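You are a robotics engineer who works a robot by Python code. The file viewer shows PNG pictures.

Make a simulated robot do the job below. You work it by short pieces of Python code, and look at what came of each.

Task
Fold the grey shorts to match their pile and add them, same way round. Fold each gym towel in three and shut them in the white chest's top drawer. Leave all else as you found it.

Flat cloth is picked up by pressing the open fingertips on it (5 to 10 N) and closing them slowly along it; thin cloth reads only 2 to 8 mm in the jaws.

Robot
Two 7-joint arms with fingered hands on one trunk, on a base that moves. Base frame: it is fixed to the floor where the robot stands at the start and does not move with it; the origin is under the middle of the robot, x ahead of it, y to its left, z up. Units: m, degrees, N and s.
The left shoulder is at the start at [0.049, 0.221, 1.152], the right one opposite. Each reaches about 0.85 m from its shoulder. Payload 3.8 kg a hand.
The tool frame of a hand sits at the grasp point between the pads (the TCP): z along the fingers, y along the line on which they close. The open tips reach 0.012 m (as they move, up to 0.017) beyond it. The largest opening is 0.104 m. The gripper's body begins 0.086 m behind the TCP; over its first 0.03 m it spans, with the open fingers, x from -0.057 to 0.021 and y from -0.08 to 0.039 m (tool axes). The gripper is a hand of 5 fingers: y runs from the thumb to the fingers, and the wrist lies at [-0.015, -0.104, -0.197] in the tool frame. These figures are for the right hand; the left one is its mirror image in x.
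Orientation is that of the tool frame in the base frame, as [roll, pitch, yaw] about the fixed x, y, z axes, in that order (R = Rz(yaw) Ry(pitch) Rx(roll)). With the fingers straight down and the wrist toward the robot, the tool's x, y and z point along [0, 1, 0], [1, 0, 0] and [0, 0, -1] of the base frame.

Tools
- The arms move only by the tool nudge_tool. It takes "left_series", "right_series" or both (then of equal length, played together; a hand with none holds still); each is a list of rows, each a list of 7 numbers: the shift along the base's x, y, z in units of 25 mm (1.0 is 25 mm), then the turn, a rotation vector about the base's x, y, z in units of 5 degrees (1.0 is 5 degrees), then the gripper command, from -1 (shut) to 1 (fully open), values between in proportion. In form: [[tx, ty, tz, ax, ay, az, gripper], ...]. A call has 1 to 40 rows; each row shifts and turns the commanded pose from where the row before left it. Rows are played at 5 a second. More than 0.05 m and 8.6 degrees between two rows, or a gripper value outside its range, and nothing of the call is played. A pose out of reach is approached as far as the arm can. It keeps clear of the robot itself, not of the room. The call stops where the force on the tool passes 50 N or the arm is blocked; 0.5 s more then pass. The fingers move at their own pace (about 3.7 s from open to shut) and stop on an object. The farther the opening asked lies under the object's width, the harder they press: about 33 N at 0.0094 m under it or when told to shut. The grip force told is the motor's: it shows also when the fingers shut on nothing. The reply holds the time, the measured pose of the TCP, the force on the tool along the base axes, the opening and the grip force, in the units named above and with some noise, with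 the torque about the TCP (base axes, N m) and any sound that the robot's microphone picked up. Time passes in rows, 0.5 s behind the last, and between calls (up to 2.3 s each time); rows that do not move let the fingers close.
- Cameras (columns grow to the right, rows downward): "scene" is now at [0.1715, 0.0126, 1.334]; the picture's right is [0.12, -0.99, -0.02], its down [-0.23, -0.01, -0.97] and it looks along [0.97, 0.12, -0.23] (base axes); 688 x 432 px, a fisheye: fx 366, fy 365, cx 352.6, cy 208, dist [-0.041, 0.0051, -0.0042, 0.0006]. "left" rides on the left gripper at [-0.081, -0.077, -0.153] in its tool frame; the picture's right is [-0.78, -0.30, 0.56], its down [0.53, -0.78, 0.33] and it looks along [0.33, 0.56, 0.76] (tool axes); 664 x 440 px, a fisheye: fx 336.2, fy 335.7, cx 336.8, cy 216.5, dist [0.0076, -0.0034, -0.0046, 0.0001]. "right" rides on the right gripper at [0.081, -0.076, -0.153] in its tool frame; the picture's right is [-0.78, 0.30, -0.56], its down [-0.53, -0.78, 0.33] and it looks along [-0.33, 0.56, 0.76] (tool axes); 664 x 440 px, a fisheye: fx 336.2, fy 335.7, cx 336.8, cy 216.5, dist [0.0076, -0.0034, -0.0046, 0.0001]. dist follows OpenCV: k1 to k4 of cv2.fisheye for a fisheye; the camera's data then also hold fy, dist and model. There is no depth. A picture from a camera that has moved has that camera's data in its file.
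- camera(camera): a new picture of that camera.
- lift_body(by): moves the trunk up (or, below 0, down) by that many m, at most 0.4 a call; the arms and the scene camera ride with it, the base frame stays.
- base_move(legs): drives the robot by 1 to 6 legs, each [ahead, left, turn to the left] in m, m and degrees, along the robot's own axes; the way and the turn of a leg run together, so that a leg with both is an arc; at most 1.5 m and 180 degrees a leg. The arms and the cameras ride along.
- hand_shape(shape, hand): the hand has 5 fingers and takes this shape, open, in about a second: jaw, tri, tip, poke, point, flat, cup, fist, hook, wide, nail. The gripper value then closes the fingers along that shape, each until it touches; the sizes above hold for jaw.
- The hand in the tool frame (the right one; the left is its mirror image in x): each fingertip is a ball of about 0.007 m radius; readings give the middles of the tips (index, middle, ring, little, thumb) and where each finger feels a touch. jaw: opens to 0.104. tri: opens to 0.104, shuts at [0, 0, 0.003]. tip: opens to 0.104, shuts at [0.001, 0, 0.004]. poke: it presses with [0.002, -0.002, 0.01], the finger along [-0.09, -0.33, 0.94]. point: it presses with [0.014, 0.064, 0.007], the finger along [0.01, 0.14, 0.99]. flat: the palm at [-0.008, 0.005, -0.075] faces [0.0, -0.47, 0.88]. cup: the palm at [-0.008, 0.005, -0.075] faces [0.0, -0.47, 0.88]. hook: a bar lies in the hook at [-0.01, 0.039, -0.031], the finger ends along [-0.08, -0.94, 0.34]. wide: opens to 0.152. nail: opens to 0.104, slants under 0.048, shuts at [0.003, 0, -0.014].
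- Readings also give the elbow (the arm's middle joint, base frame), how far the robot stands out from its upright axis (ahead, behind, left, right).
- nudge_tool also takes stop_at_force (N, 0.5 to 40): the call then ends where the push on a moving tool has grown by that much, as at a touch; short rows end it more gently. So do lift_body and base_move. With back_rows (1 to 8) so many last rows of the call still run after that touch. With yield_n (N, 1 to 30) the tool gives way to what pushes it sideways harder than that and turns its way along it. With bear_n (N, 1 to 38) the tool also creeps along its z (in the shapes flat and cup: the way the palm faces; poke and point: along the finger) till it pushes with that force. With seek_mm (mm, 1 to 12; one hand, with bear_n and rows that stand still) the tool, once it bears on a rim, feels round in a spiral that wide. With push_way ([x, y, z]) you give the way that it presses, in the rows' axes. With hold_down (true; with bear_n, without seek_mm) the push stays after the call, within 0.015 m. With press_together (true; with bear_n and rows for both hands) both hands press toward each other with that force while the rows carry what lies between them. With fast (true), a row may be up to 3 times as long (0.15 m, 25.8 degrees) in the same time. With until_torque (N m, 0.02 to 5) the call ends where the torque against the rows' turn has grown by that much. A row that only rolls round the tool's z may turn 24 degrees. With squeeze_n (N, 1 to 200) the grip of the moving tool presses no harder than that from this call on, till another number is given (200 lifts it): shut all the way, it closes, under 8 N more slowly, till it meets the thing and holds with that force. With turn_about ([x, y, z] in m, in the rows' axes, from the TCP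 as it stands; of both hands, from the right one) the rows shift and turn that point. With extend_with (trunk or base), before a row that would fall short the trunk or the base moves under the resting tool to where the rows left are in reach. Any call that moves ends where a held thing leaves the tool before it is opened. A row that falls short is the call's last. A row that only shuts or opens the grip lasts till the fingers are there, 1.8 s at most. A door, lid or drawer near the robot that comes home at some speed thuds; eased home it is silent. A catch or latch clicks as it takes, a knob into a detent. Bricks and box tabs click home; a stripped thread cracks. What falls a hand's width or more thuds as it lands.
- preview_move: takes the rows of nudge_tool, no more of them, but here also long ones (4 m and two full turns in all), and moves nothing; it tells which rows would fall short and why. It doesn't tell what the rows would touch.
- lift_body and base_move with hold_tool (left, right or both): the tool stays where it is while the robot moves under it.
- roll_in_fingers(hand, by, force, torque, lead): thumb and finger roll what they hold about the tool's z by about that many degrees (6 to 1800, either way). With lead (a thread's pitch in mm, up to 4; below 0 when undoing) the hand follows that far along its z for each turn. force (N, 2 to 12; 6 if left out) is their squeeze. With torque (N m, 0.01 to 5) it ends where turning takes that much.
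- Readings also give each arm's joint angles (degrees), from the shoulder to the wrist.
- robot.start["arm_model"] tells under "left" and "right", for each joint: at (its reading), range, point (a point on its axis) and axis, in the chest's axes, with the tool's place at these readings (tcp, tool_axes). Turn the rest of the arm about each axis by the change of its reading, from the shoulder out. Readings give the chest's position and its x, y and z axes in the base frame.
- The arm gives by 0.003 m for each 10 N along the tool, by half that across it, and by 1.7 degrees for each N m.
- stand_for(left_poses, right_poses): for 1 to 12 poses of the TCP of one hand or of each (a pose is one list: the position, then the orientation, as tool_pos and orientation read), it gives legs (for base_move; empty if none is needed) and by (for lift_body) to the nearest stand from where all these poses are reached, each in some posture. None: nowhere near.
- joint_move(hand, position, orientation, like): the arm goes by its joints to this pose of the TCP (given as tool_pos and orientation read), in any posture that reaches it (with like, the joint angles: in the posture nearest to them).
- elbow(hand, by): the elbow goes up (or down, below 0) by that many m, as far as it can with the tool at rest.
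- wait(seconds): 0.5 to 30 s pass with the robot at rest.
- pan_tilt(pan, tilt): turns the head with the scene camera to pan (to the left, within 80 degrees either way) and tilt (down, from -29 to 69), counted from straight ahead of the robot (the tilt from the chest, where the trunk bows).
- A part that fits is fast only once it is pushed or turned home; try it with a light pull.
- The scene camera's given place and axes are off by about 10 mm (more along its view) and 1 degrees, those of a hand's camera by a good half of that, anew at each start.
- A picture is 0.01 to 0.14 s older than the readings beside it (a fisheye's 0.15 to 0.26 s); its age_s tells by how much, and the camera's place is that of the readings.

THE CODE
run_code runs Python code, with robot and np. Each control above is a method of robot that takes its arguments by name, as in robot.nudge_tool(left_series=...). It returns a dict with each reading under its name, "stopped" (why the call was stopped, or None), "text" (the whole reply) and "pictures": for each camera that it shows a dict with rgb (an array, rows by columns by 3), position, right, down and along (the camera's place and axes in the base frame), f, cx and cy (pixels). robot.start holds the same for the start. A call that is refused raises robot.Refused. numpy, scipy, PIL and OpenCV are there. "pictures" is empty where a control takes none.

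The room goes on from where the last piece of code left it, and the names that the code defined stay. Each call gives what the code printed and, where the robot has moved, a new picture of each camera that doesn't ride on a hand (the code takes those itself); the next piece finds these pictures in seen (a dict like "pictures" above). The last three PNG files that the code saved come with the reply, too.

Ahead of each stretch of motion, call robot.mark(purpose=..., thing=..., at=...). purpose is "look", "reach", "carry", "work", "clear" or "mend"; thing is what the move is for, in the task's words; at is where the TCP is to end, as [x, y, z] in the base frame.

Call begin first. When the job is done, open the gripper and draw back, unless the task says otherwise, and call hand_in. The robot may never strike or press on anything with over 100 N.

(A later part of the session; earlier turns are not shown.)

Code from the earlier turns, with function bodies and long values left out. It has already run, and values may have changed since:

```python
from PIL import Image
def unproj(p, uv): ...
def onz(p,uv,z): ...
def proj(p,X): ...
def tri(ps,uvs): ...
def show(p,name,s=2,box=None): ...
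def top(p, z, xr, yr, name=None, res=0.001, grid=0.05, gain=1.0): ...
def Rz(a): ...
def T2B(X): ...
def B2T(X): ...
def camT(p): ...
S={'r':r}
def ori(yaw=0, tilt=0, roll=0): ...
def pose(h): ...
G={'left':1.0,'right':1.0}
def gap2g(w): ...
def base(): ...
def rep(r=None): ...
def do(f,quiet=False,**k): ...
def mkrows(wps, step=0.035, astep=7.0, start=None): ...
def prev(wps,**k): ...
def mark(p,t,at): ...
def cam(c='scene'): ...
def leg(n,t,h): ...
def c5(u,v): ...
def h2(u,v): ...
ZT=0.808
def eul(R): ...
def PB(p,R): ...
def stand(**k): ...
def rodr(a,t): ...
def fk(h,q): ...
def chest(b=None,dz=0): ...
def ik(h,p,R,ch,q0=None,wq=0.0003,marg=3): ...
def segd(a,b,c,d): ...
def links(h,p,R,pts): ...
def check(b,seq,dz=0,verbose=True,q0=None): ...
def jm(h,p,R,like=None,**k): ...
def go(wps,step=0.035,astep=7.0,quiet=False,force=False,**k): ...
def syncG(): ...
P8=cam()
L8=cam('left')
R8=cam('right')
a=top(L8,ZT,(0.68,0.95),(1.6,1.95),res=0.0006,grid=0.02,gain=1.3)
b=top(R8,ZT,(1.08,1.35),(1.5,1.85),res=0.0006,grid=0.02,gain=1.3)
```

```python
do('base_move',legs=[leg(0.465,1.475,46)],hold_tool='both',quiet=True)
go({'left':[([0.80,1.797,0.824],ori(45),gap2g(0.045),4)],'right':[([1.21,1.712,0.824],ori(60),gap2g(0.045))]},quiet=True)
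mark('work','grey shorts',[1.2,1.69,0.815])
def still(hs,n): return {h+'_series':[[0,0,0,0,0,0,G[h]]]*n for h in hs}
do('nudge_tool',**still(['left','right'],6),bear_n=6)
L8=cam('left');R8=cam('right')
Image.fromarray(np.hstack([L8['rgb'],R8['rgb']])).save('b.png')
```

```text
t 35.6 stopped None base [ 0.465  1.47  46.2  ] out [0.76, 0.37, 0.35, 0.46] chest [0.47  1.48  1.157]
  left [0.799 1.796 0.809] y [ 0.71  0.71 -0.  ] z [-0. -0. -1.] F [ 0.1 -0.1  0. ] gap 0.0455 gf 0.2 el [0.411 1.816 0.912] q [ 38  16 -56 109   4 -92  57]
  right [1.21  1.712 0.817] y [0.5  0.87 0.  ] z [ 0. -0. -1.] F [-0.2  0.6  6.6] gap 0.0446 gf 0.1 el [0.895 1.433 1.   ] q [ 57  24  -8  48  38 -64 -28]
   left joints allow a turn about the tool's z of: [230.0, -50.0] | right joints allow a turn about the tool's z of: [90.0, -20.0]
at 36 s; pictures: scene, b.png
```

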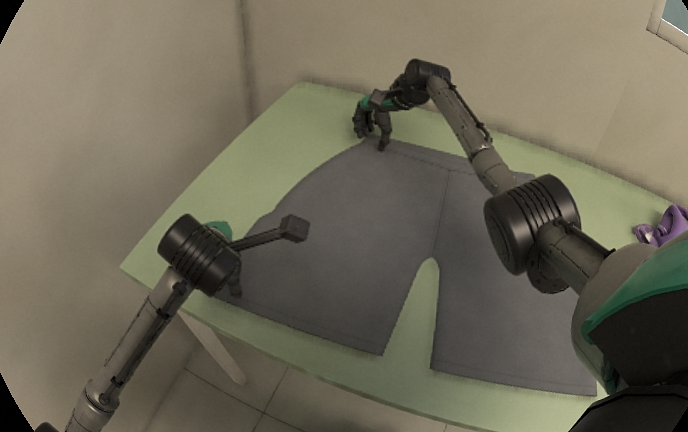

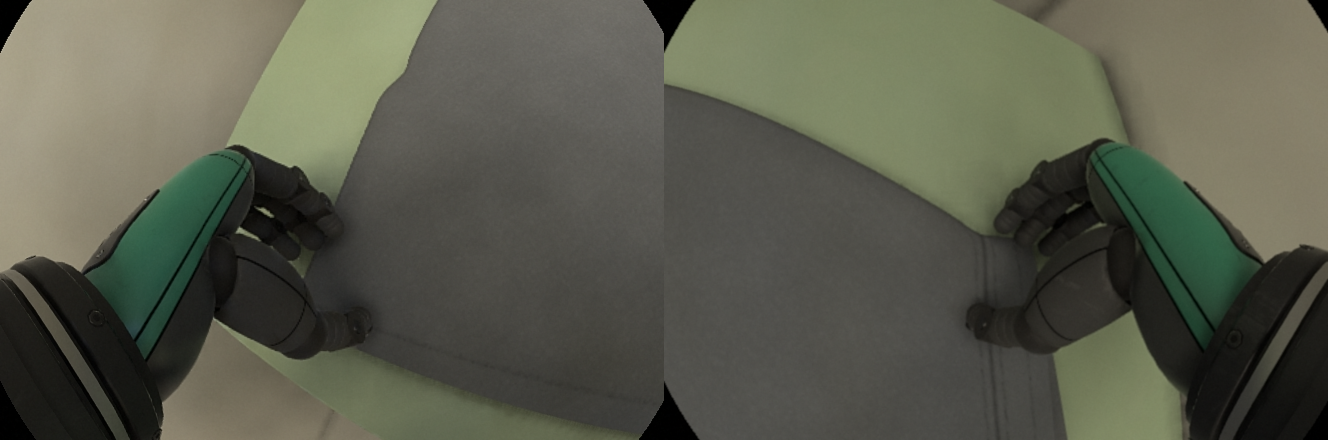

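```python
def ftips(h):
    p,R=pose(h); return p+np.array(S['r'][h+'_fingertips'])@R.T
def closerows(h,n,w0,shift=-1.0,tail=3):
    # shift: -1 keeps the thumb still, +1 keeps the fingers still
    p,R=pose(h); y=R[:,1].copy(); y[2]=0; y/=np.linalg.norm(y)
    d=T2B(y*shift*(w0-0.005)/2/n)/0.025
    rows=[[float(d[0]),float(d[1]),0,0,0,0,gap2g(w0*(1-(i+1)/n))] for i in range(n)]
    return rows+[[0,0,0,0,0,0,-1.0]]*tail
r=do('nudge_tool',**still(['left','right'],4),bear_n=6)
if min(r['left_ft_force'][2],r['right_ft_force'][2])>3.5:
    r=do('nudge_tool',left_series=closerows('left',10,0.045,-0.8),right_series=closerows('right',10,0.045,-0.8),bear_n=6)
    G['left']=G['right']=-1.0
L8=cam('left');R8=cam('right')
Image.fromarray(np.hstack([L8['rgb'],R8['rgb']])).save('b.png')
```

```text
t 36.9 stopped None base [ 0.465  1.47  46.2  ] out [0.76, 0.37, 0.35, 0.46] chest [0.47  1.48  1.157]
  left [0.799 1.796 0.807] y [0.71 0.71 0.  ] z [ 0. -0. -1.] F [-0.6 -0.1  6.1] gap 0.0459 gf 0.0 el [0.41  1.816 0.912] q [ 38  16 -56 109   3 -91  57]
  right [1.21  1.712 0.816] y [0.5  0.87 0.  ] z [ 0.  0. -1.] F [ 0.4 -0.1  5.3] gap 0.0459 gf 0.1 el [0.895 1.433 1.   ] q [ 57  24  -8  48  38 -64 -28]
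   left joints allow a turn about the tool's z of: [230.0, -50.0] | right joints allow a turn about the tool's z of: [90.0, -20.0]
t 38.3 stopped stopped in row 4 (left hand): the held thing left the tool; the commanded pose is now the measured one base [ 0.465  1.47  46.2  ] out [0.74, 0.37, 0.35, 0.46] chest [0.47  1.48  1.157]
  left [0.796 1.794 0.807] y [0.71 0.71 0.01] z [ 0.01  0.   -1.  ] F [-0.7 -0.8  5.7] gap 0.0254 gf 0.0 el [0.407 1.815 0.911] q [ 38  16 -56 110   3 -92  57]
  right [1.208 1.708 0.815] y [0.5  0.87 0.01] z [ 0.01  0.   -1.  ] F [0.2 0.1 2.9] gap 0.0158 gf 17.1 el [0.893 1.428 0.994] q [ 56  25  -8  50  39 -64 -27]
   left joints allow a turn about the tool's z of: [230.0, -50.0] | right joints allow a turn about the tool's z of: [90.0, -20.0] | stopped in row 4 (left hand): the held thing left the tool; the commanded pose is now the measured one
at 38 s; pictures: scene, b.png
```

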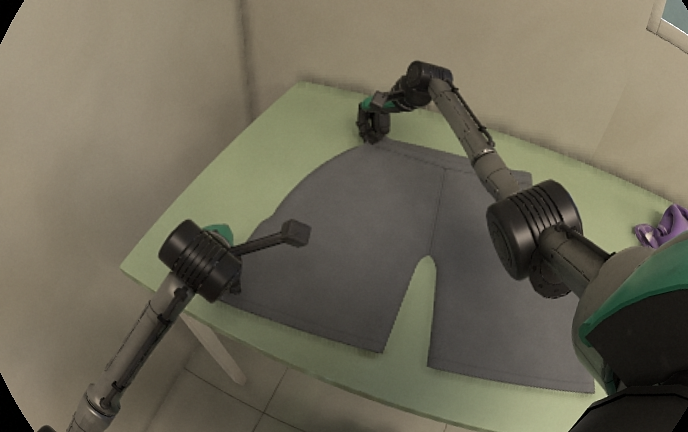

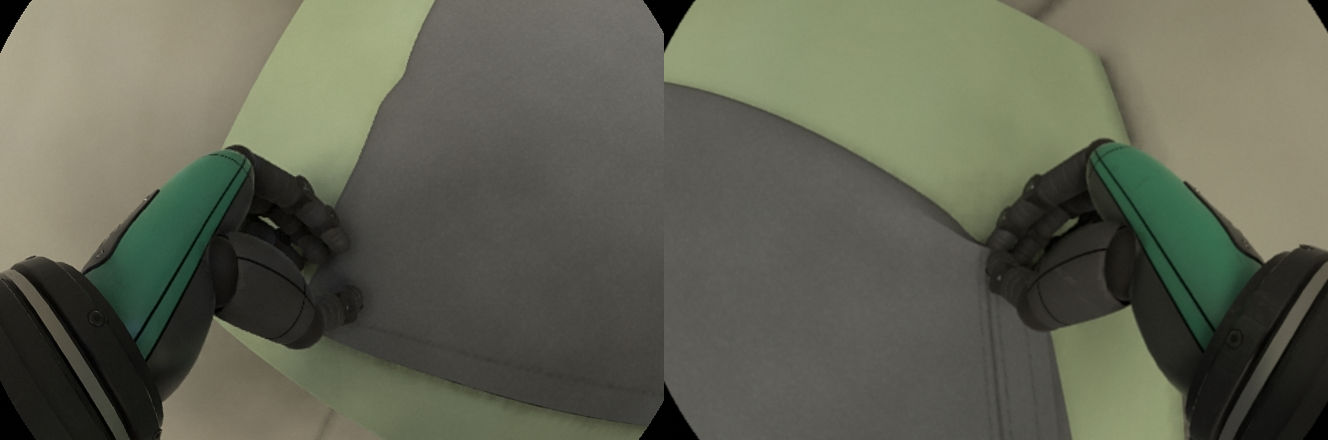

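```python
G['left']=G['right']=-1.0
r=do('nudge_tool',**still(['left','right'],5),bear_n=6)
L8=cam('left');R8=cam('right')
a=Image.fromarray(L8['rgb']).crop((200,130,500,400)).resize((750,675),Image.LANCZOS);b=Image.fromarray(R8['rgb']).crop((170,130,470,400)).resize((750,675),Image.LANCZOS)
Image.fromarray(np.clip(np.hstack([a,b])*1.5,0,255).astype(np.uint8)).save('b.png')
print(r['text'])
```

```text
t 41.4 stopped None base [ 0.465  1.47  46.2  ] out [0.74, 0.37, 0.35, 0.46] chest [0.47  1.48  1.157]
  left [0.797 1.793 0.807] y [0.71 0.71 0.  ] z [ 0.  0. -1.] F [ 1.4 -0.3  4.6] gap 0.0 gf 33.5 el [0.407 1.815 0.911] q [ 38  16 -56 110   3 -92  57]
  right [1.208 1.709 0.817] y [0.5  0.87 0.01] z [ 0.01  0.01 -1.  ] F [-0.4  0.4  6.8] gap 0.0 gf 32.9 el [0.894 1.428 0.995] q [ 56  25  -8  50  39 -64 -27]
   left joints allow a turn about the tool's z of: [230.0, -50.0] | right joints allow a turn about the tool's z of: [90.0, -20.0]
clock: 41.4
left_tool_pos: [0.3895, 1.9232, 0.8067]
left_orientation: [179.8, 0.1, 147.4]
left_ft_force: [1.4, 0.0, 4.6]
left_mean force: [1.26, 0.04, 4.3]
left_torque: [0.1, 0.0, 0.03]
left_finger_gap: 0.0
left_gripper_force: 33.5
left_shape: jaw
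left_fingertips: [[-0.0063, 0.0006, 0.0035], [0.0119, -0.0014, 0.0033], [0.0272, -0.0008, 0.0007], [0.0428, 0.0009, -0.0118], [0.0017, 0.0006, 0.0014]]
left_joint angles: [37.5, 16.0, -56.3, 109.6, 2.9, -91.6, 57.0]
left_elbow: [0.005, 1.86, 0.9109]
right_tool_pos: [0.8092, 1.9298, 0.8174]
right_orientation: [179.4, 0.2, 162.6]
right_ft_force: [-0.5, 0.3, 6.8]
right_mean force: [-0.4, 0.4, 6.59]
right_torque: [0.06, 0.01, -0.01]
right_finger_gap: 0.0
right_gripper_force: 32.9
right_shape: jaw
right_fingertips: [[0.0068, 0.0114, 0.0053], [-0.0106, 0.0041, 0.0021], [-0.0271, 0.0005, 0.0013], [-0.0424, 0.0025, -0.0127], [0.0029, 0.004, -0.002]]
right_joint angles: [55.5, 24.9, -7.7, 49.9, 38.8, -63.9, -27.3]
right_elbow: [0.564, 1.588, 0.9951]
left joints allow a turn about the tool's z of: [230.0, -50.0]
right joints allow a turn about the tool's z of: [90.0, -20.0]
trunk travel left (down, up): [-0.23, 0.227]
robot x, y, heading: [0.1354, 1.5357, 58.7]
stands out: [0.74, 0.37, 0.35, 0.46]
chest position: [0.1383, 1.5465, 1.1572]
chest axes: [[0.5186, 0.8444, -0.1343], [-0.8521, 0.5233, -0.0004], [0.07, 0.1147, 0.9909]]
head pan, tilt: [-25.0, 40.0]
at 42 s; pictures: scene, b.png
```

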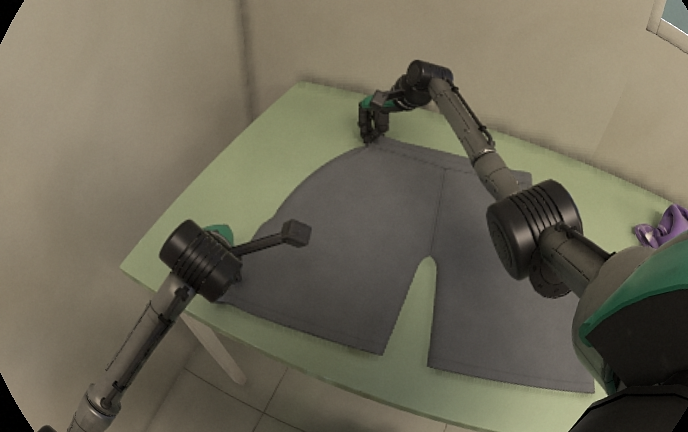

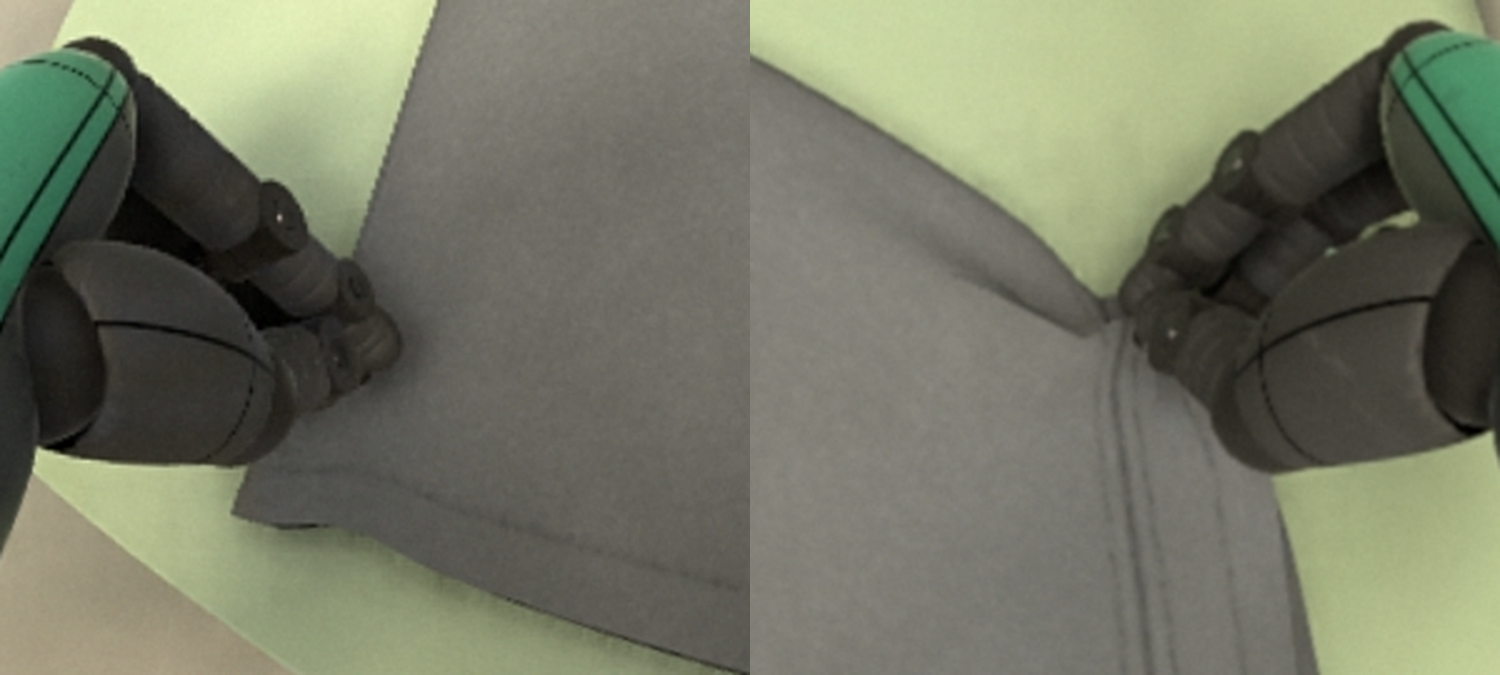

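```python
def hands(name='b.png',gain=1.4,crop=True):
    L=cam('left');R=cam('right')
    if crop:
        a=Image.fromarray(L['rgb']).crop((180,110,520,420)).resize((748,682),Image.LANCZOS);b=Image.fromarray(R['rgb']).crop((144,110,484,420)).resize((748,682),Image.LANCZOS)
    else: a,b=L['rgb'],R['rgb']
    Image.fromarray(np.clip(np.hstack([a,b])*gain,0,255).astype(np.uint8)).save(name)
    return L,R
go({'left':[([0.797,1.785,0.845],None,-1,3)],'right':[([1.208,1.70,0.855],None,-1)]})
L8,R8=hands()
```

```text
t 44.7 stopped None base [ 0.465  1.47  46.2  ] out [0.73, 0.37, 0.35, 0.47] chest [0.471 1.481 1.157]
  left [0.797 1.785 0.842] y [0.71 0.71 0.  ] z [ 0.  0. -1.] F [-0.2 -0.1 -0.1] gap 0.0 gf 9.9 el [0.422 1.815 0.915] q [ 40  14 -55 113   4 -98  56]
  right [1.208 1.7   0.85 ] y [0.5  0.87 0.  ] z [ 0.  0. -1.] F [-0.2  0.1 -0.7] gap 0.0 gf 33.4 el [0.898 1.418 0.997] q [ 55  27  -7  56  39 -69 -25]
   left joints allow a turn about the tool's z of: [230.0, -30.0] | right joints allow a turn about the tool's z of: [100.0, -30.0]
at 45 s; pictures: scene, b.png
```

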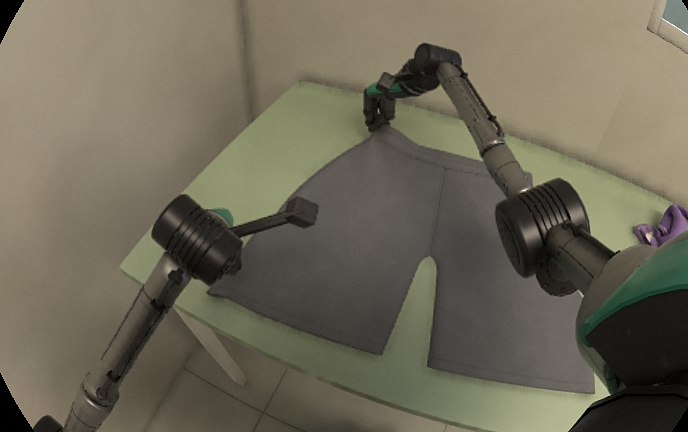

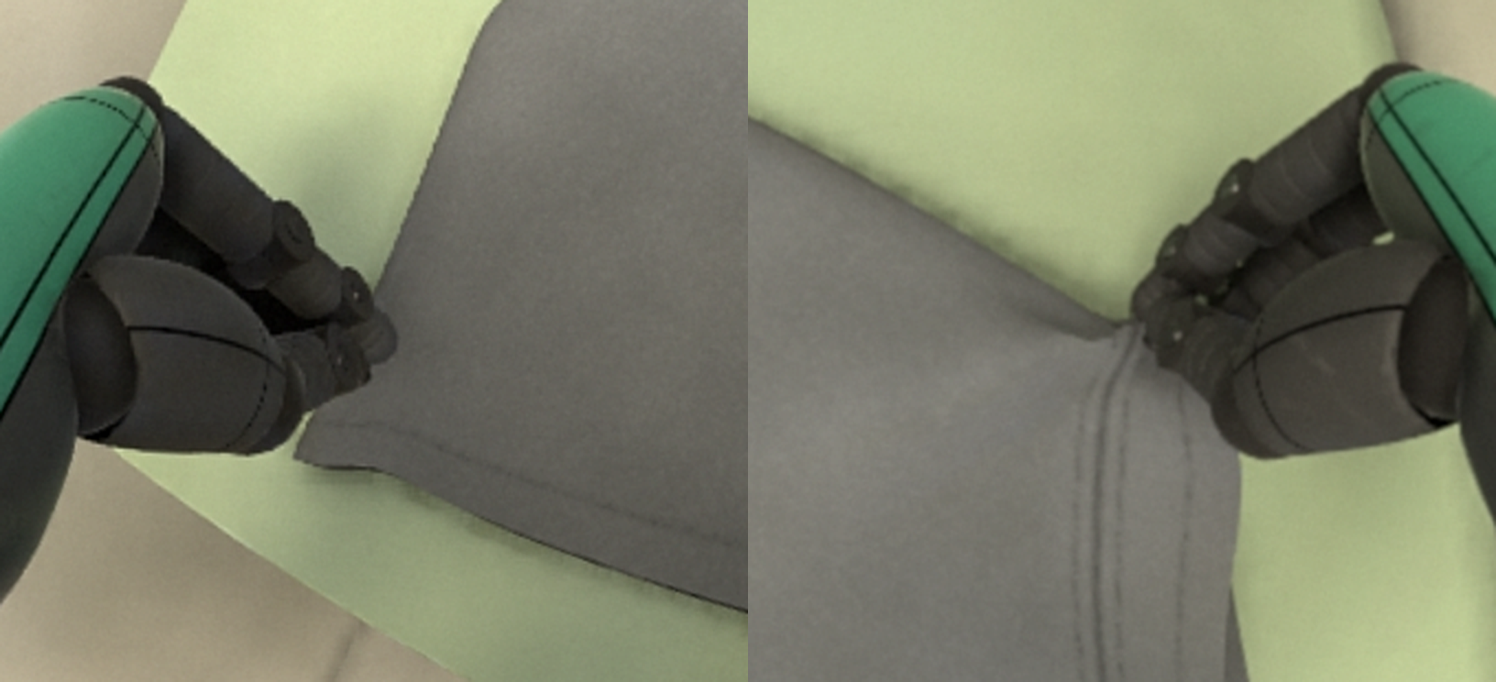

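```python
ZT=0.80
top(L8,0.803,(0.68,0.95),(1.6,1.95),'a.png',res=0.0005,grid=0.02,gain=1.3)
print(check(base(),[{'left':([0.79,1.81,0.807],ori(y))} for y in (55,65,75)],q0={'left':S['r']['left_joint angles']}))
```

```text
l e0.000 a0.0 q[ 37  14 -55 108  -1 -97  63] el[0.41 1.81 0.91]
 l e0.000 a0.0 q[  37   11  -55  105   -6 -102   70] el[0.43 1.8  0.91]
 l e0.000 a0.0 q[  37    7  -54  102  -10 -108   77] el[0.44 1.78 0.9 ]
[0.    0.001 9.   ]
at 45 s; pictures: a.png
```

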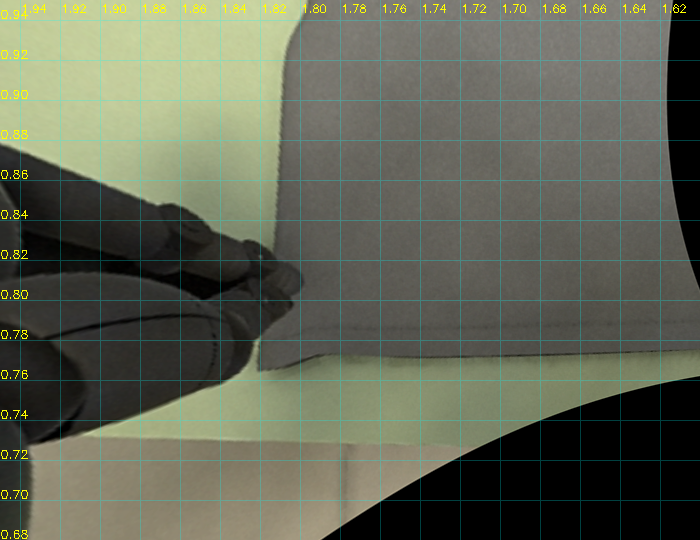

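```python
mark('mend','grey shorts',[0.795,1.797,0.807])
go({'left':[([0.795,1.797,0.835],ori(65),gap2g(0.052),8),([0.795,1.798,0.812],None,None,3)]},quiet=True)
r=do('nudge_tool',**still(['left'],5),bear_n=7)
print(ftips('left'))
L8,R8=hands('a.png')
G['left']=-1.0
r=do('nudge_tool',**still(['left'],10),bear_n=7)
print(r['left_fingertips'])
L8,R8=hands()
```

```text
t 49.1 stopped None base [ 0.465  1.47  46.2  ] out [0.73, 0.37, 0.35, 0.47] chest [0.471 1.48  1.157]
  left [0.795 1.798 0.807] y [ 0.42  0.91 -0.01] z [ 0.   -0.01 -1.  ] F [-0.3  0.8  8.9] gap 0.0521 gf 0.1 el [0.433 1.792 0.905] q [  37    9  -56  105   -6 -103   71]
  right [1.208 1.7   0.85 ] y [0.5  0.87 0.  ] z [ 0.  0. -1.] F [-0.2  0.  -0.6] gap 0.0 gf 33.1 el [0.898 1.419 0.997] q [ 55  27  -7  56  39 -69 -25]
   left joints allow a turn about the tool's z of: [250.0, -30.0]
[[0.815 1.825 0.803]
 [0.798 1.834 0.803]
 [0.785 1.841 0.806]
 [0.771 1.848 0.819]
 [0.78  1.767 0.804]]
t 53.5 stopped None base [ 0.465  1.47  46.2  ] out [0.73, 0.37, 0.35, 0.47] chest [0.471 1.48  1.157]
  left [0.796 1.797 0.809] y [0.43 0.9  0.  ] z [ 0. -0. -1.] F [-0.4 -1.4  6.9] gap 0.0 gf 33.2 el [0.434 1.792 0.906] q [  37    9  -56  105   -6 -103   71]
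  right [1.207 1.699 0.851] y [0.5  0.87 0.01] z [ 0.01  0.   -1.  ] F [-0.1  0.  -0.5] gap 0.0 gf 32.8 el [0.898 1.418 0.996] q [ 55  27  -7  56  39 -70 -25]
   left joints allow a turn about the tool's z of: [250.0, -30.0]
[[-0.0069, 0.0012, 0.0038], [0.0097, 0.0004, 0.0044], [0.0284, 0.0003, 0.0013], [0.0425, 0.0007, -0.012], [-0.0013, -0.0126, 0.0034]]
at 54 s; pictures: scene, a.png, b.png
```

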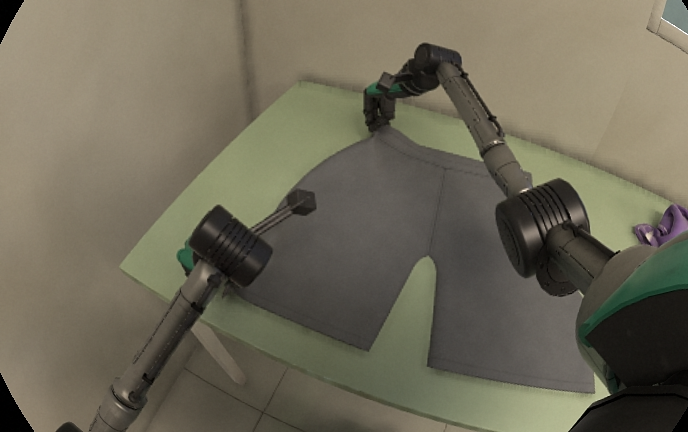

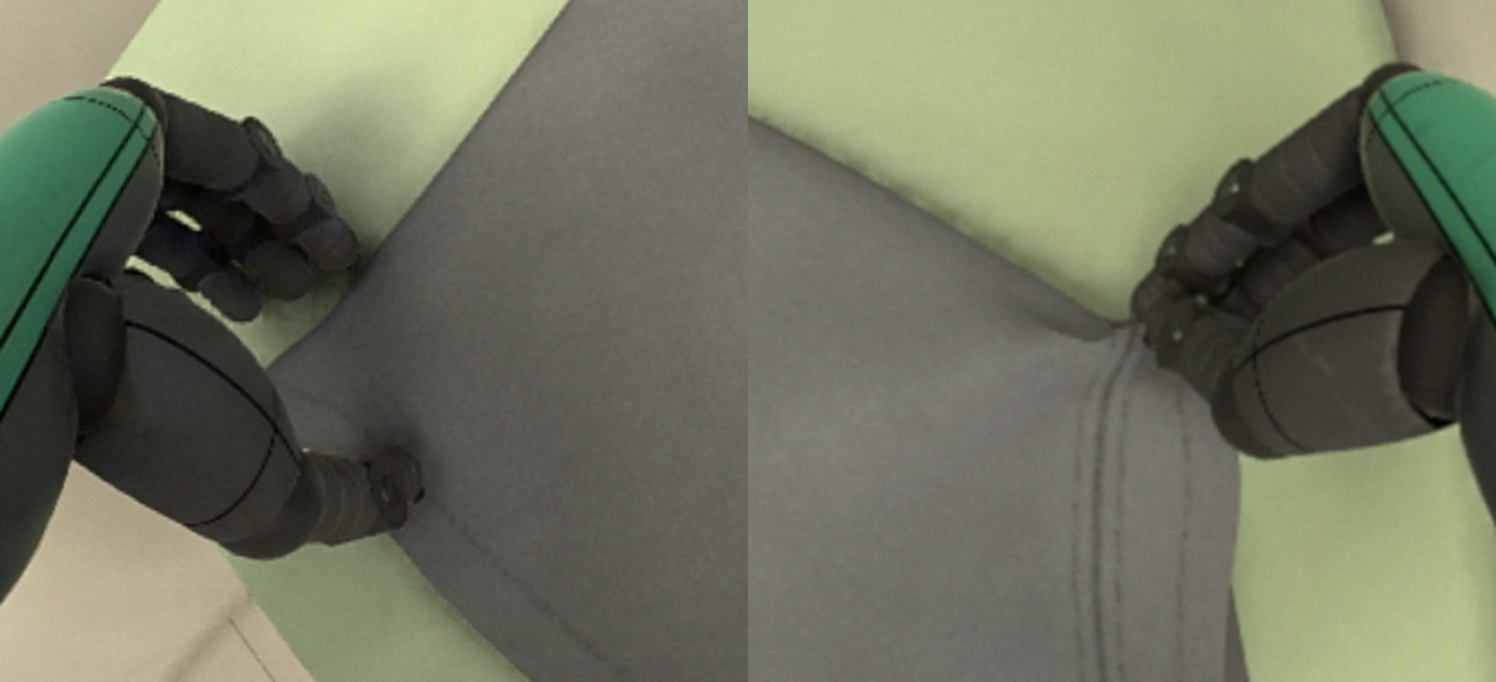

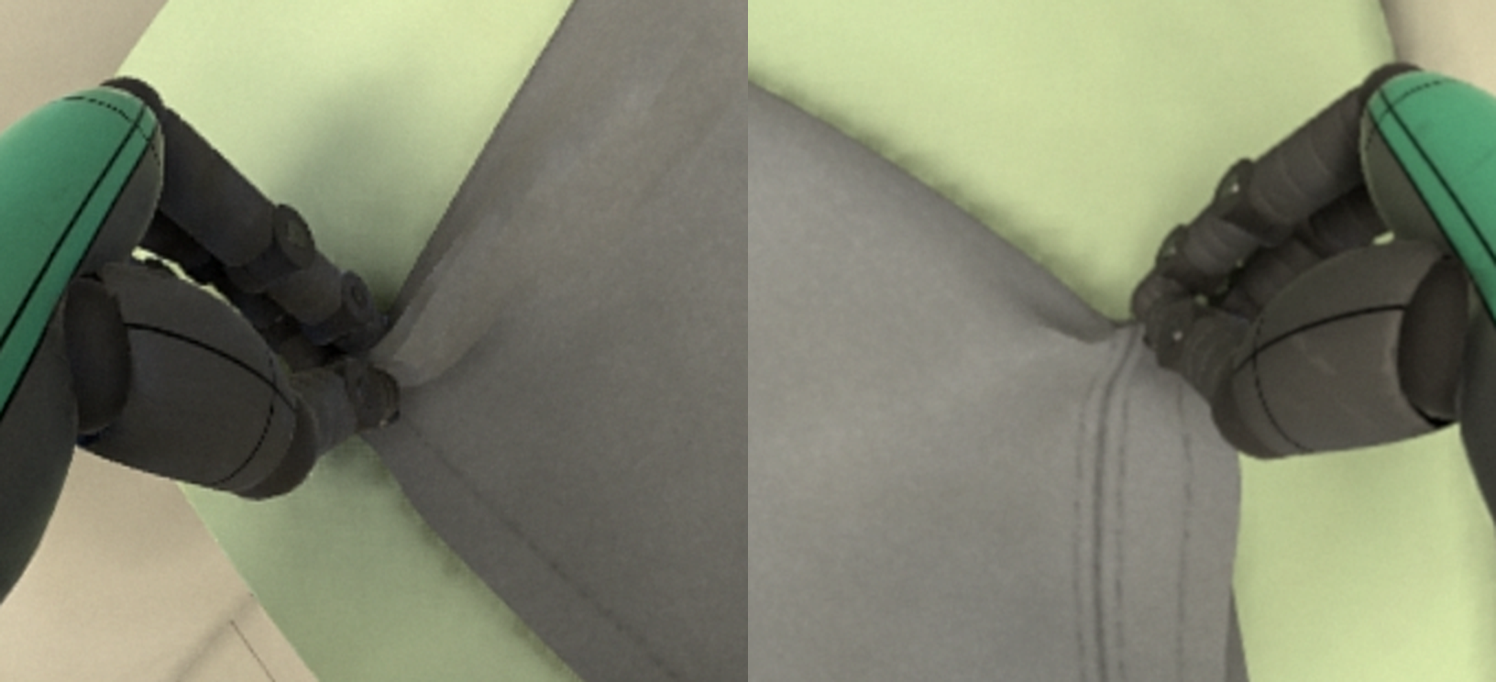

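```python
P9=cam(); top(P9,0.803,(0.65,1.42),(1.05,2.0),'a.png',res=0.0008,grid=0.05,gain=1.4)
q0={h:S['r'][h+'_joint angles'] for h in ('left','right')}
b=base()
for yl,tl in ((60,35),(45,30),(30,25)):
    seq=[{'right':([1.21,1.655,0.905],ori(60,10)),'left':([0.80,1.67,0.985],ori(min(yl,50),0))}]
    print(check(b,seq,q0=q0))
    seq=[{'right':([1.218,1.435,0.905],ori(60,10)),'left':([0.81,1.45,0.985],ori(min(yl,50),0))},{'right':([1.222,1.40,0.875],ori(60,25)),'left':([0.82,1.32,0.92],ori(yl,tl*0.7))},{'right':([1.225,1.375,0.84],ori(60,35)),'left':([0.825,1.25,0.84],ori(yl,tl))}]
    print(check((b[0],b[1]-0.22,b[2]),seq,q0=q0))
```

```text
r e0.000 a0.0 q[ 44  32   3  74  46 -71 -25] el[0.89 1.37 0.97] l e0.000 a0.0 q[  91    5  -80  114   50 -112  101] el[0.54 1.87 1.12] clr 0.132
[0.    0.015 0.132]
 r e0.000 a0.0 q[ 46  33   3  71  46 -71 -27] el[0.89 1.15 0.98] l e0.000 a0.0 q[  90    4  -80  112   49 -112   99] el[0.55 1.64 1.12] clr 0.131
 r e0.000 a0.0 q[ 30  29  17  78  57 -58 -41] el[0.85 1.12 0.93] l e0.026 a11.0 q[  99  -20 -103  105   45 -112  132] el[0.61 1.54 1.15] clr -0.023
 r e0.000 a0.0 q[ 24  24  26  75  70 -53 -60] el[0.82 1.11 0.91] l e0.028 a9.0 q[  8 -20 -90  83 -74 -98  83] el[0.43 1.35 0.89] clr -0.048
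[ 0.028 10.996 -0.048]
 r e0.000 a0.0 q[ 44  32   3  74  46 -71 -25] el[0.89 1.37 0.97] l e0.000 a0.0 q[  86    6  -77  116   46 -112   94] el[0.54 1.87 1.1 ] clr 0.129
[0.    0.015 0.129]
 r e0.000 a0.0 q[ 46  33   3  71  46 -71 -27] el[0.89 1.15 0.98] l e0.000 a0.0 q[  85    5  -76  113   44 -112   92] el[0.54 1.65 1.09] clr 0.128
 r e0.000 a0.0 q[ 30  29  17  78  57 -58 -41] el[0.85 1.12 0.93] l e0.006 a2.7 q[  94  -20 -102  107   35 -112  120] el[0.61 1.54 1.13] clr -0.030
 r e0.000 a0.0 q[ 24  24  26  75  70 -53 -60] el[0.82 1.11 0.91] l e0.007 a2.1 q[ 12 -20 -90  87 -64 -95  75] el[0.44 1.37 0.89] clr -0.051
[ 0.007  2.674 -0.051]
 r e0.000 a0.0 q[ 44  32   3  74  46 -71 -25] el[0.89 1.37 0.97] l e0.000 a0.0 q[  69    6  -66  119   32 -112   68] el[0.52 1.85 1.02] clr 0.127
[0.    0.01  0.127]
 r e0.000 a0.0 q[ 46  33   3  71  46 -71 -27] el[0.89 1.15 0.98] l e0.000 a0.0 q[  68    4  -64  117   30 -112   65] el[0.52 1.62 1.02] clr 0.126
 r e0.000 a0.0 q[ 30  29  17  78  57 -58 -41] el[0.85 1.12 0.93] l e0.000 a0.0 q[  65  -11  -92  113    4 -111   85] el[0.56 1.55 1.  ] clr -0.019
 r e0.000 a0.0 q[ 24  24  26  75  70 -53 -60] el[0.82 1.11 0.91] l e0.000 a0.0 q[  53  -20 -107   97  -13 -106   92] el[0.56 1.49 0.96] clr -0.045
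[ 0.     0.01  -0.045]
at 54 s; pictures: a.png
```

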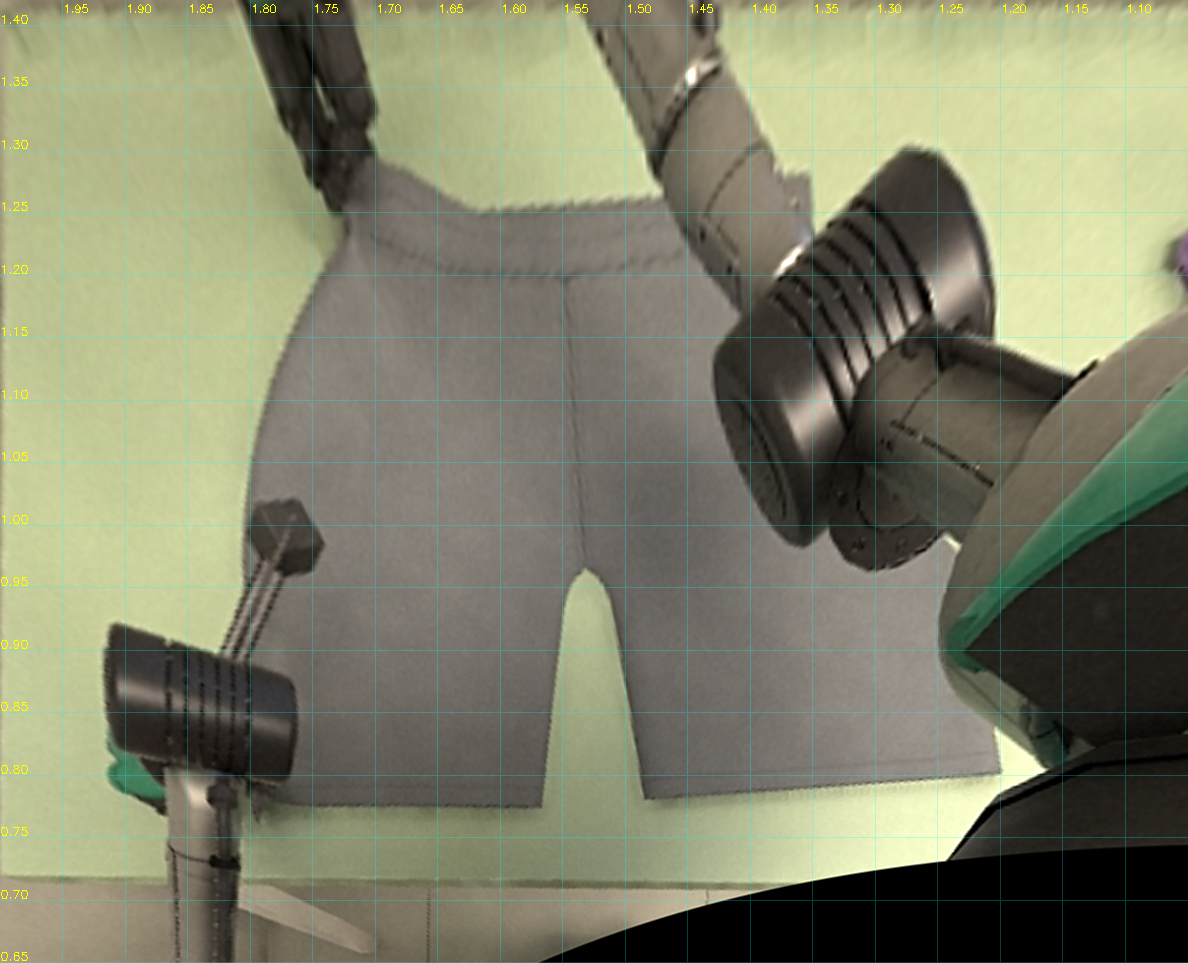

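```python
mark('work','grey shorts',[1.227,1.39,0.84])
go({'left':[([0.797,1.78,0.86],ori(58),-1,3),([0.80,1.745,0.92],ori(48),-1,3),([0.805,1.69,0.965],ori(38),-1,3)],
    'right':[([1.209,1.692,0.865],ori(60,3),-1),([1.21,1.675,0.888],ori(60,7),-1),([1.212,1.65,0.905],ori(60,10),-1)]})
L8,R8=hands(crop=False)
```

```text
t 55.8 stopped None base [ 0.465  1.47  46.2  ] out [0.69, 0.37, 0.35, 0.51] chest [0.471 1.48  1.157]
  left [0.804 1.691 0.962] y [ 0.78  0.62 -0.  ] z [-0.01  0.   -1.  ] F [ 0.4 -0.3 -0.5] gap 0.0 gf 33.1 el [0.513 1.843 0.999] q [  64    5  -65  117   24 -115   69]
  right [1.213 1.65  0.905] y [0.49 0.85 0.18] z [ 0.09  0.15 -0.98] F [-0.2  0.3 -0.7] gap 0.0 gf 33.4 el [0.891 1.363 0.974] q [ 44  34   3  74  47 -71 -26]
   left joints allow a turn about the tool's z of: [240.0, -110.0] | right joints allow a turn about the tool's z of: [130.0, -50.0]
at 56 s; pictures: scene, b.png
```

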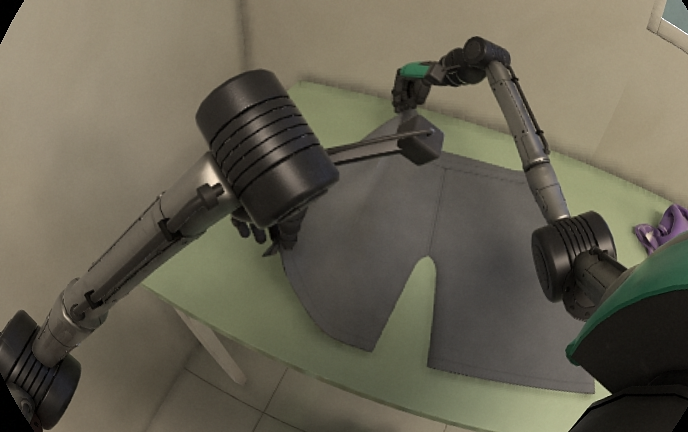

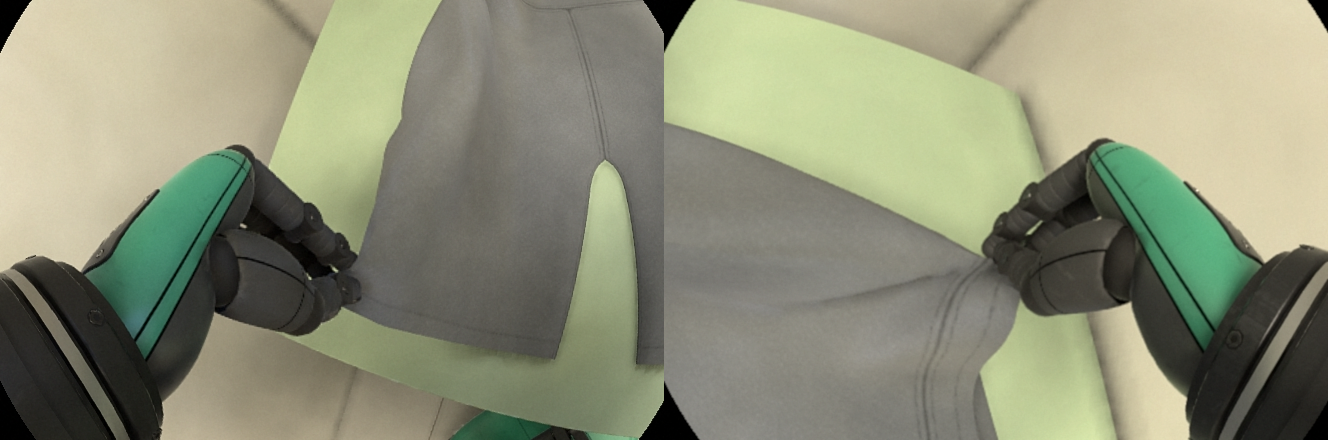

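```python
b=base()
do('base_move',legs=[leg(b[0]+0.008,b[1]-0.205,b[2])])
L8,R8=hands(crop=False)
```

```text
t 59.1 stopped None base [ 0.474  1.268 45.6  ] out [0.69, 0.37, 0.36, 0.51] chest [0.479 1.277 1.157]
  left [0.814 1.486 0.961] y [ 0.79  0.62 -0.01] z [-0.01 -0.   -1.  ] F [ 0.3  0.  -0.7] gap 0.0 gf 32.8 el [0.523 1.639 0.998] q [  64    5  -65  117   24 -115   69]
  right [1.222 1.444 0.905] y [0.49 0.85 0.17] z [ 0.09  0.15 -0.98] F [-0.5  0.6 -0.6] gap 0.0 gf 33.2 el [0.899 1.157 0.974] q [ 44  33   3  74  47 -71 -26]
at 59 s; pictures: scene, b.png
```

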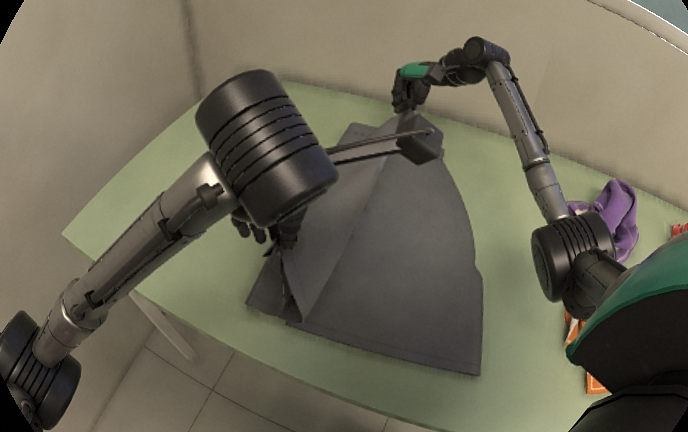

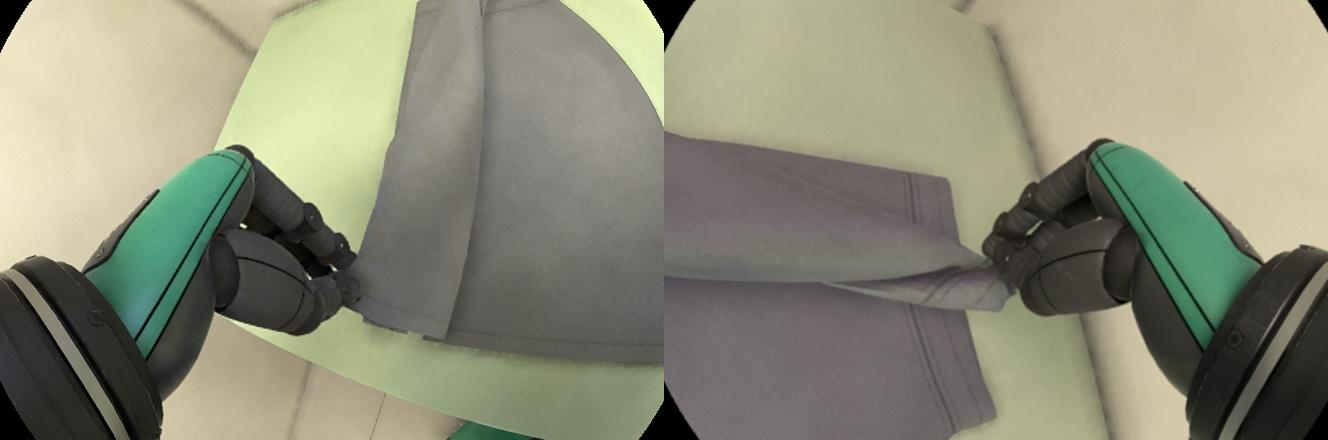

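```python
P9=cam(); 
def showg(p,name,s=2,box=None,gain=1.5):
    im=Image.fromarray(np.clip(p['rgb'].astype(float)*gain,0,255).astype(np.uint8))
    if box: im=im.crop(box)
    im.resize((int(im.width*s),int(im.height*s)),Image.LANCZOS).save(name)
showg(P9,'a.png',3.5,(200,80,540,400),1.7)
top(R8,0.803,(0.95,1.35),(1.25,1.7),'b.png',res=0.0006,grid=0.05,gain=1.3)
top(L8,0.803,(0.70,1.3),(1.15,1.7),'c.png',res=0.0007,grid=0.05,gain=1.3)
```

```text
at 59 s; pictures: a.png, b.png, c.png
```

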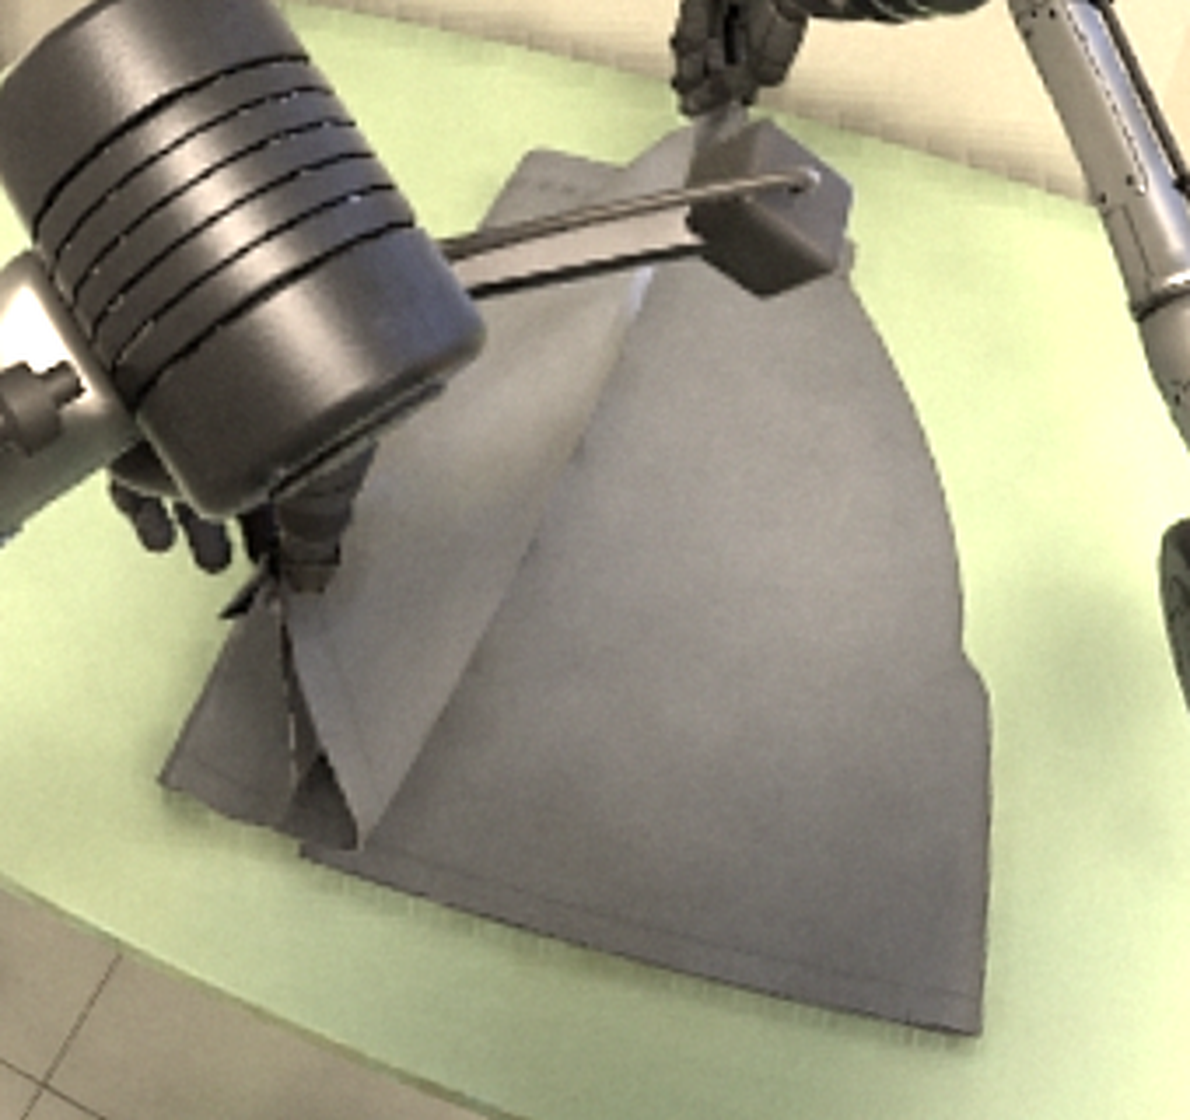

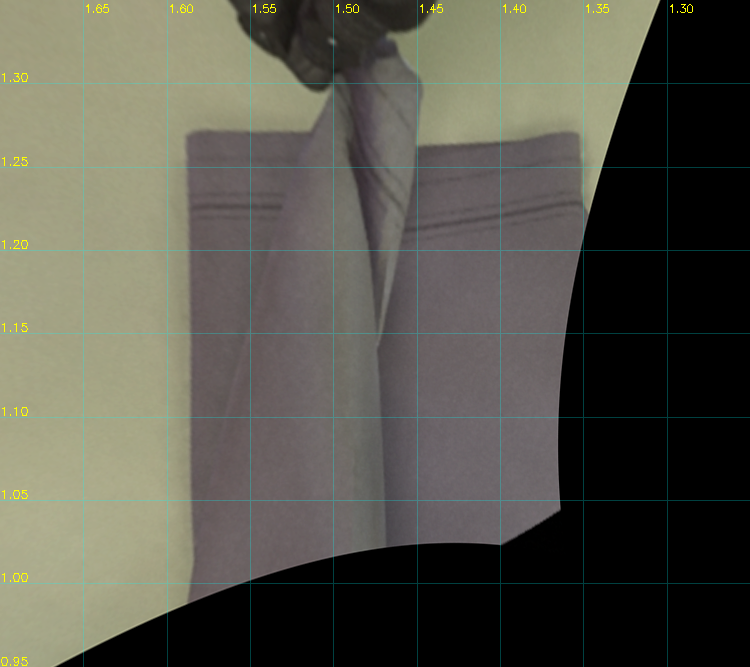

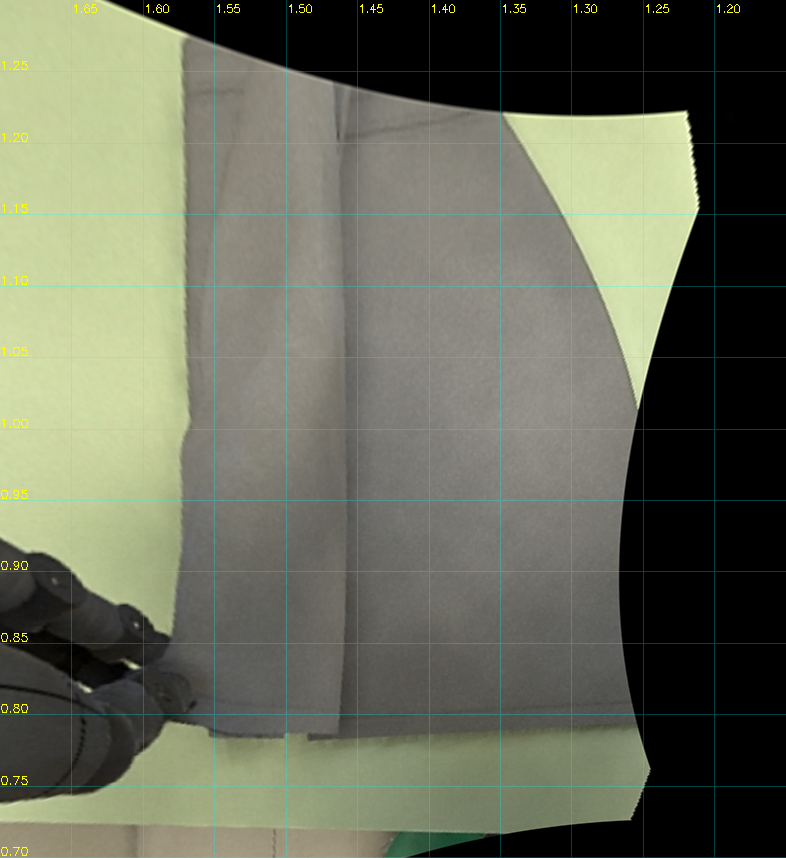

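```python
b=base()
do('base_move',legs=[leg(b[0]+0.006,b[1]-0.125,b[2])],hold_tool='right')
w={'left':[([0.825,1.31,0.925],ori(36,12),-1,3),([0.828,1.265,0.865],ori(35,22),-1,3)],
    'right':[([1.226,1.415,0.885],ori(60,20),-1),([1.229,1.39,0.855],ori(60,30),-1)]}
print(check(base(),[{h:w[h][i][:2] for h in w} for i in range(2)],q0={h:S['r'][h+'_joint angles'] for h in w}))
go(w)
L8,R8=hands(crop=False)
P9=cam(); showg(P9,'a.png',3.5,(150,80,540,400),1.7)
```

```text
t 62.4 stopped None base [ 0.481  1.147 45.8  ] out [0.77, 0.38, 0.32, 0.42] chest [0.487 1.152 1.157]
  left [0.821 1.36  0.961] y [ 0.79  0.62 -0.  ] z [-0.  0. -1.] F [ 0.7  0.4 -0.9] gap 0.0 gf 33.0 el [0.53  1.513 0.998] q [  64    5  -65  117   24 -115   69]
  right [1.222 1.444 0.905] y [0.49 0.85 0.17] z [ 0.09  0.15 -0.98] F [-0.6  0.1 -0.5] gap 0.0 gf 33.1 el [0.911 1.121 1.012] q [ 61  22  -8  54  37 -63 -22]
 l e0.000 a0.0 q[  62    3  -81  120    8 -110   78] el[0.53 1.5  0.99] r e0.000 a0.0 q[ 47  24  -1  66  44 -55 -28] el[0.89 1.08 0.97] clr 0.042
 l e0.000 a0.0 q[  60   -1  -97  115   -8 -107   88] el[0.54 1.47 0.97] r e0.000 a0.0 q[ 37  24   6  70  56 -44 -41] el[0.87 1.05 0.93] clr 0.007
[0.    0.004 0.007]
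t 64.3 stopped None base [ 0.481  1.148 45.8  ] out [0.73, 0.38, 0.32, 0.48] chest [0.486 1.152 1.157]
  left [0.827 1.266 0.865] y [0.76 0.53 0.37] z [ 0.3   0.22 -0.93] F [ 1.2  1.  -0.7] gap 0.0 gf 33.2 el [0.541 1.476 0.974] q [  61   -1  -98  114   -7 -107   89]
  right [1.229 1.39  0.856] y [0.43 0.75 0.5 ] z [ 0.25  0.43 -0.87] F [-0.7  0.2 -0.1] gap 0.0 gf 33.1 el [0.868 1.049 0.935] q [ 37  24   5  70  56 -44 -40]
   left joints allow a turn about the tool's z of: [230.0, -30.0] | right joints allow a turn about the tool's z of: [60.0, -50.0]
at 65 s; pictures: scene, b.png, a.png
```

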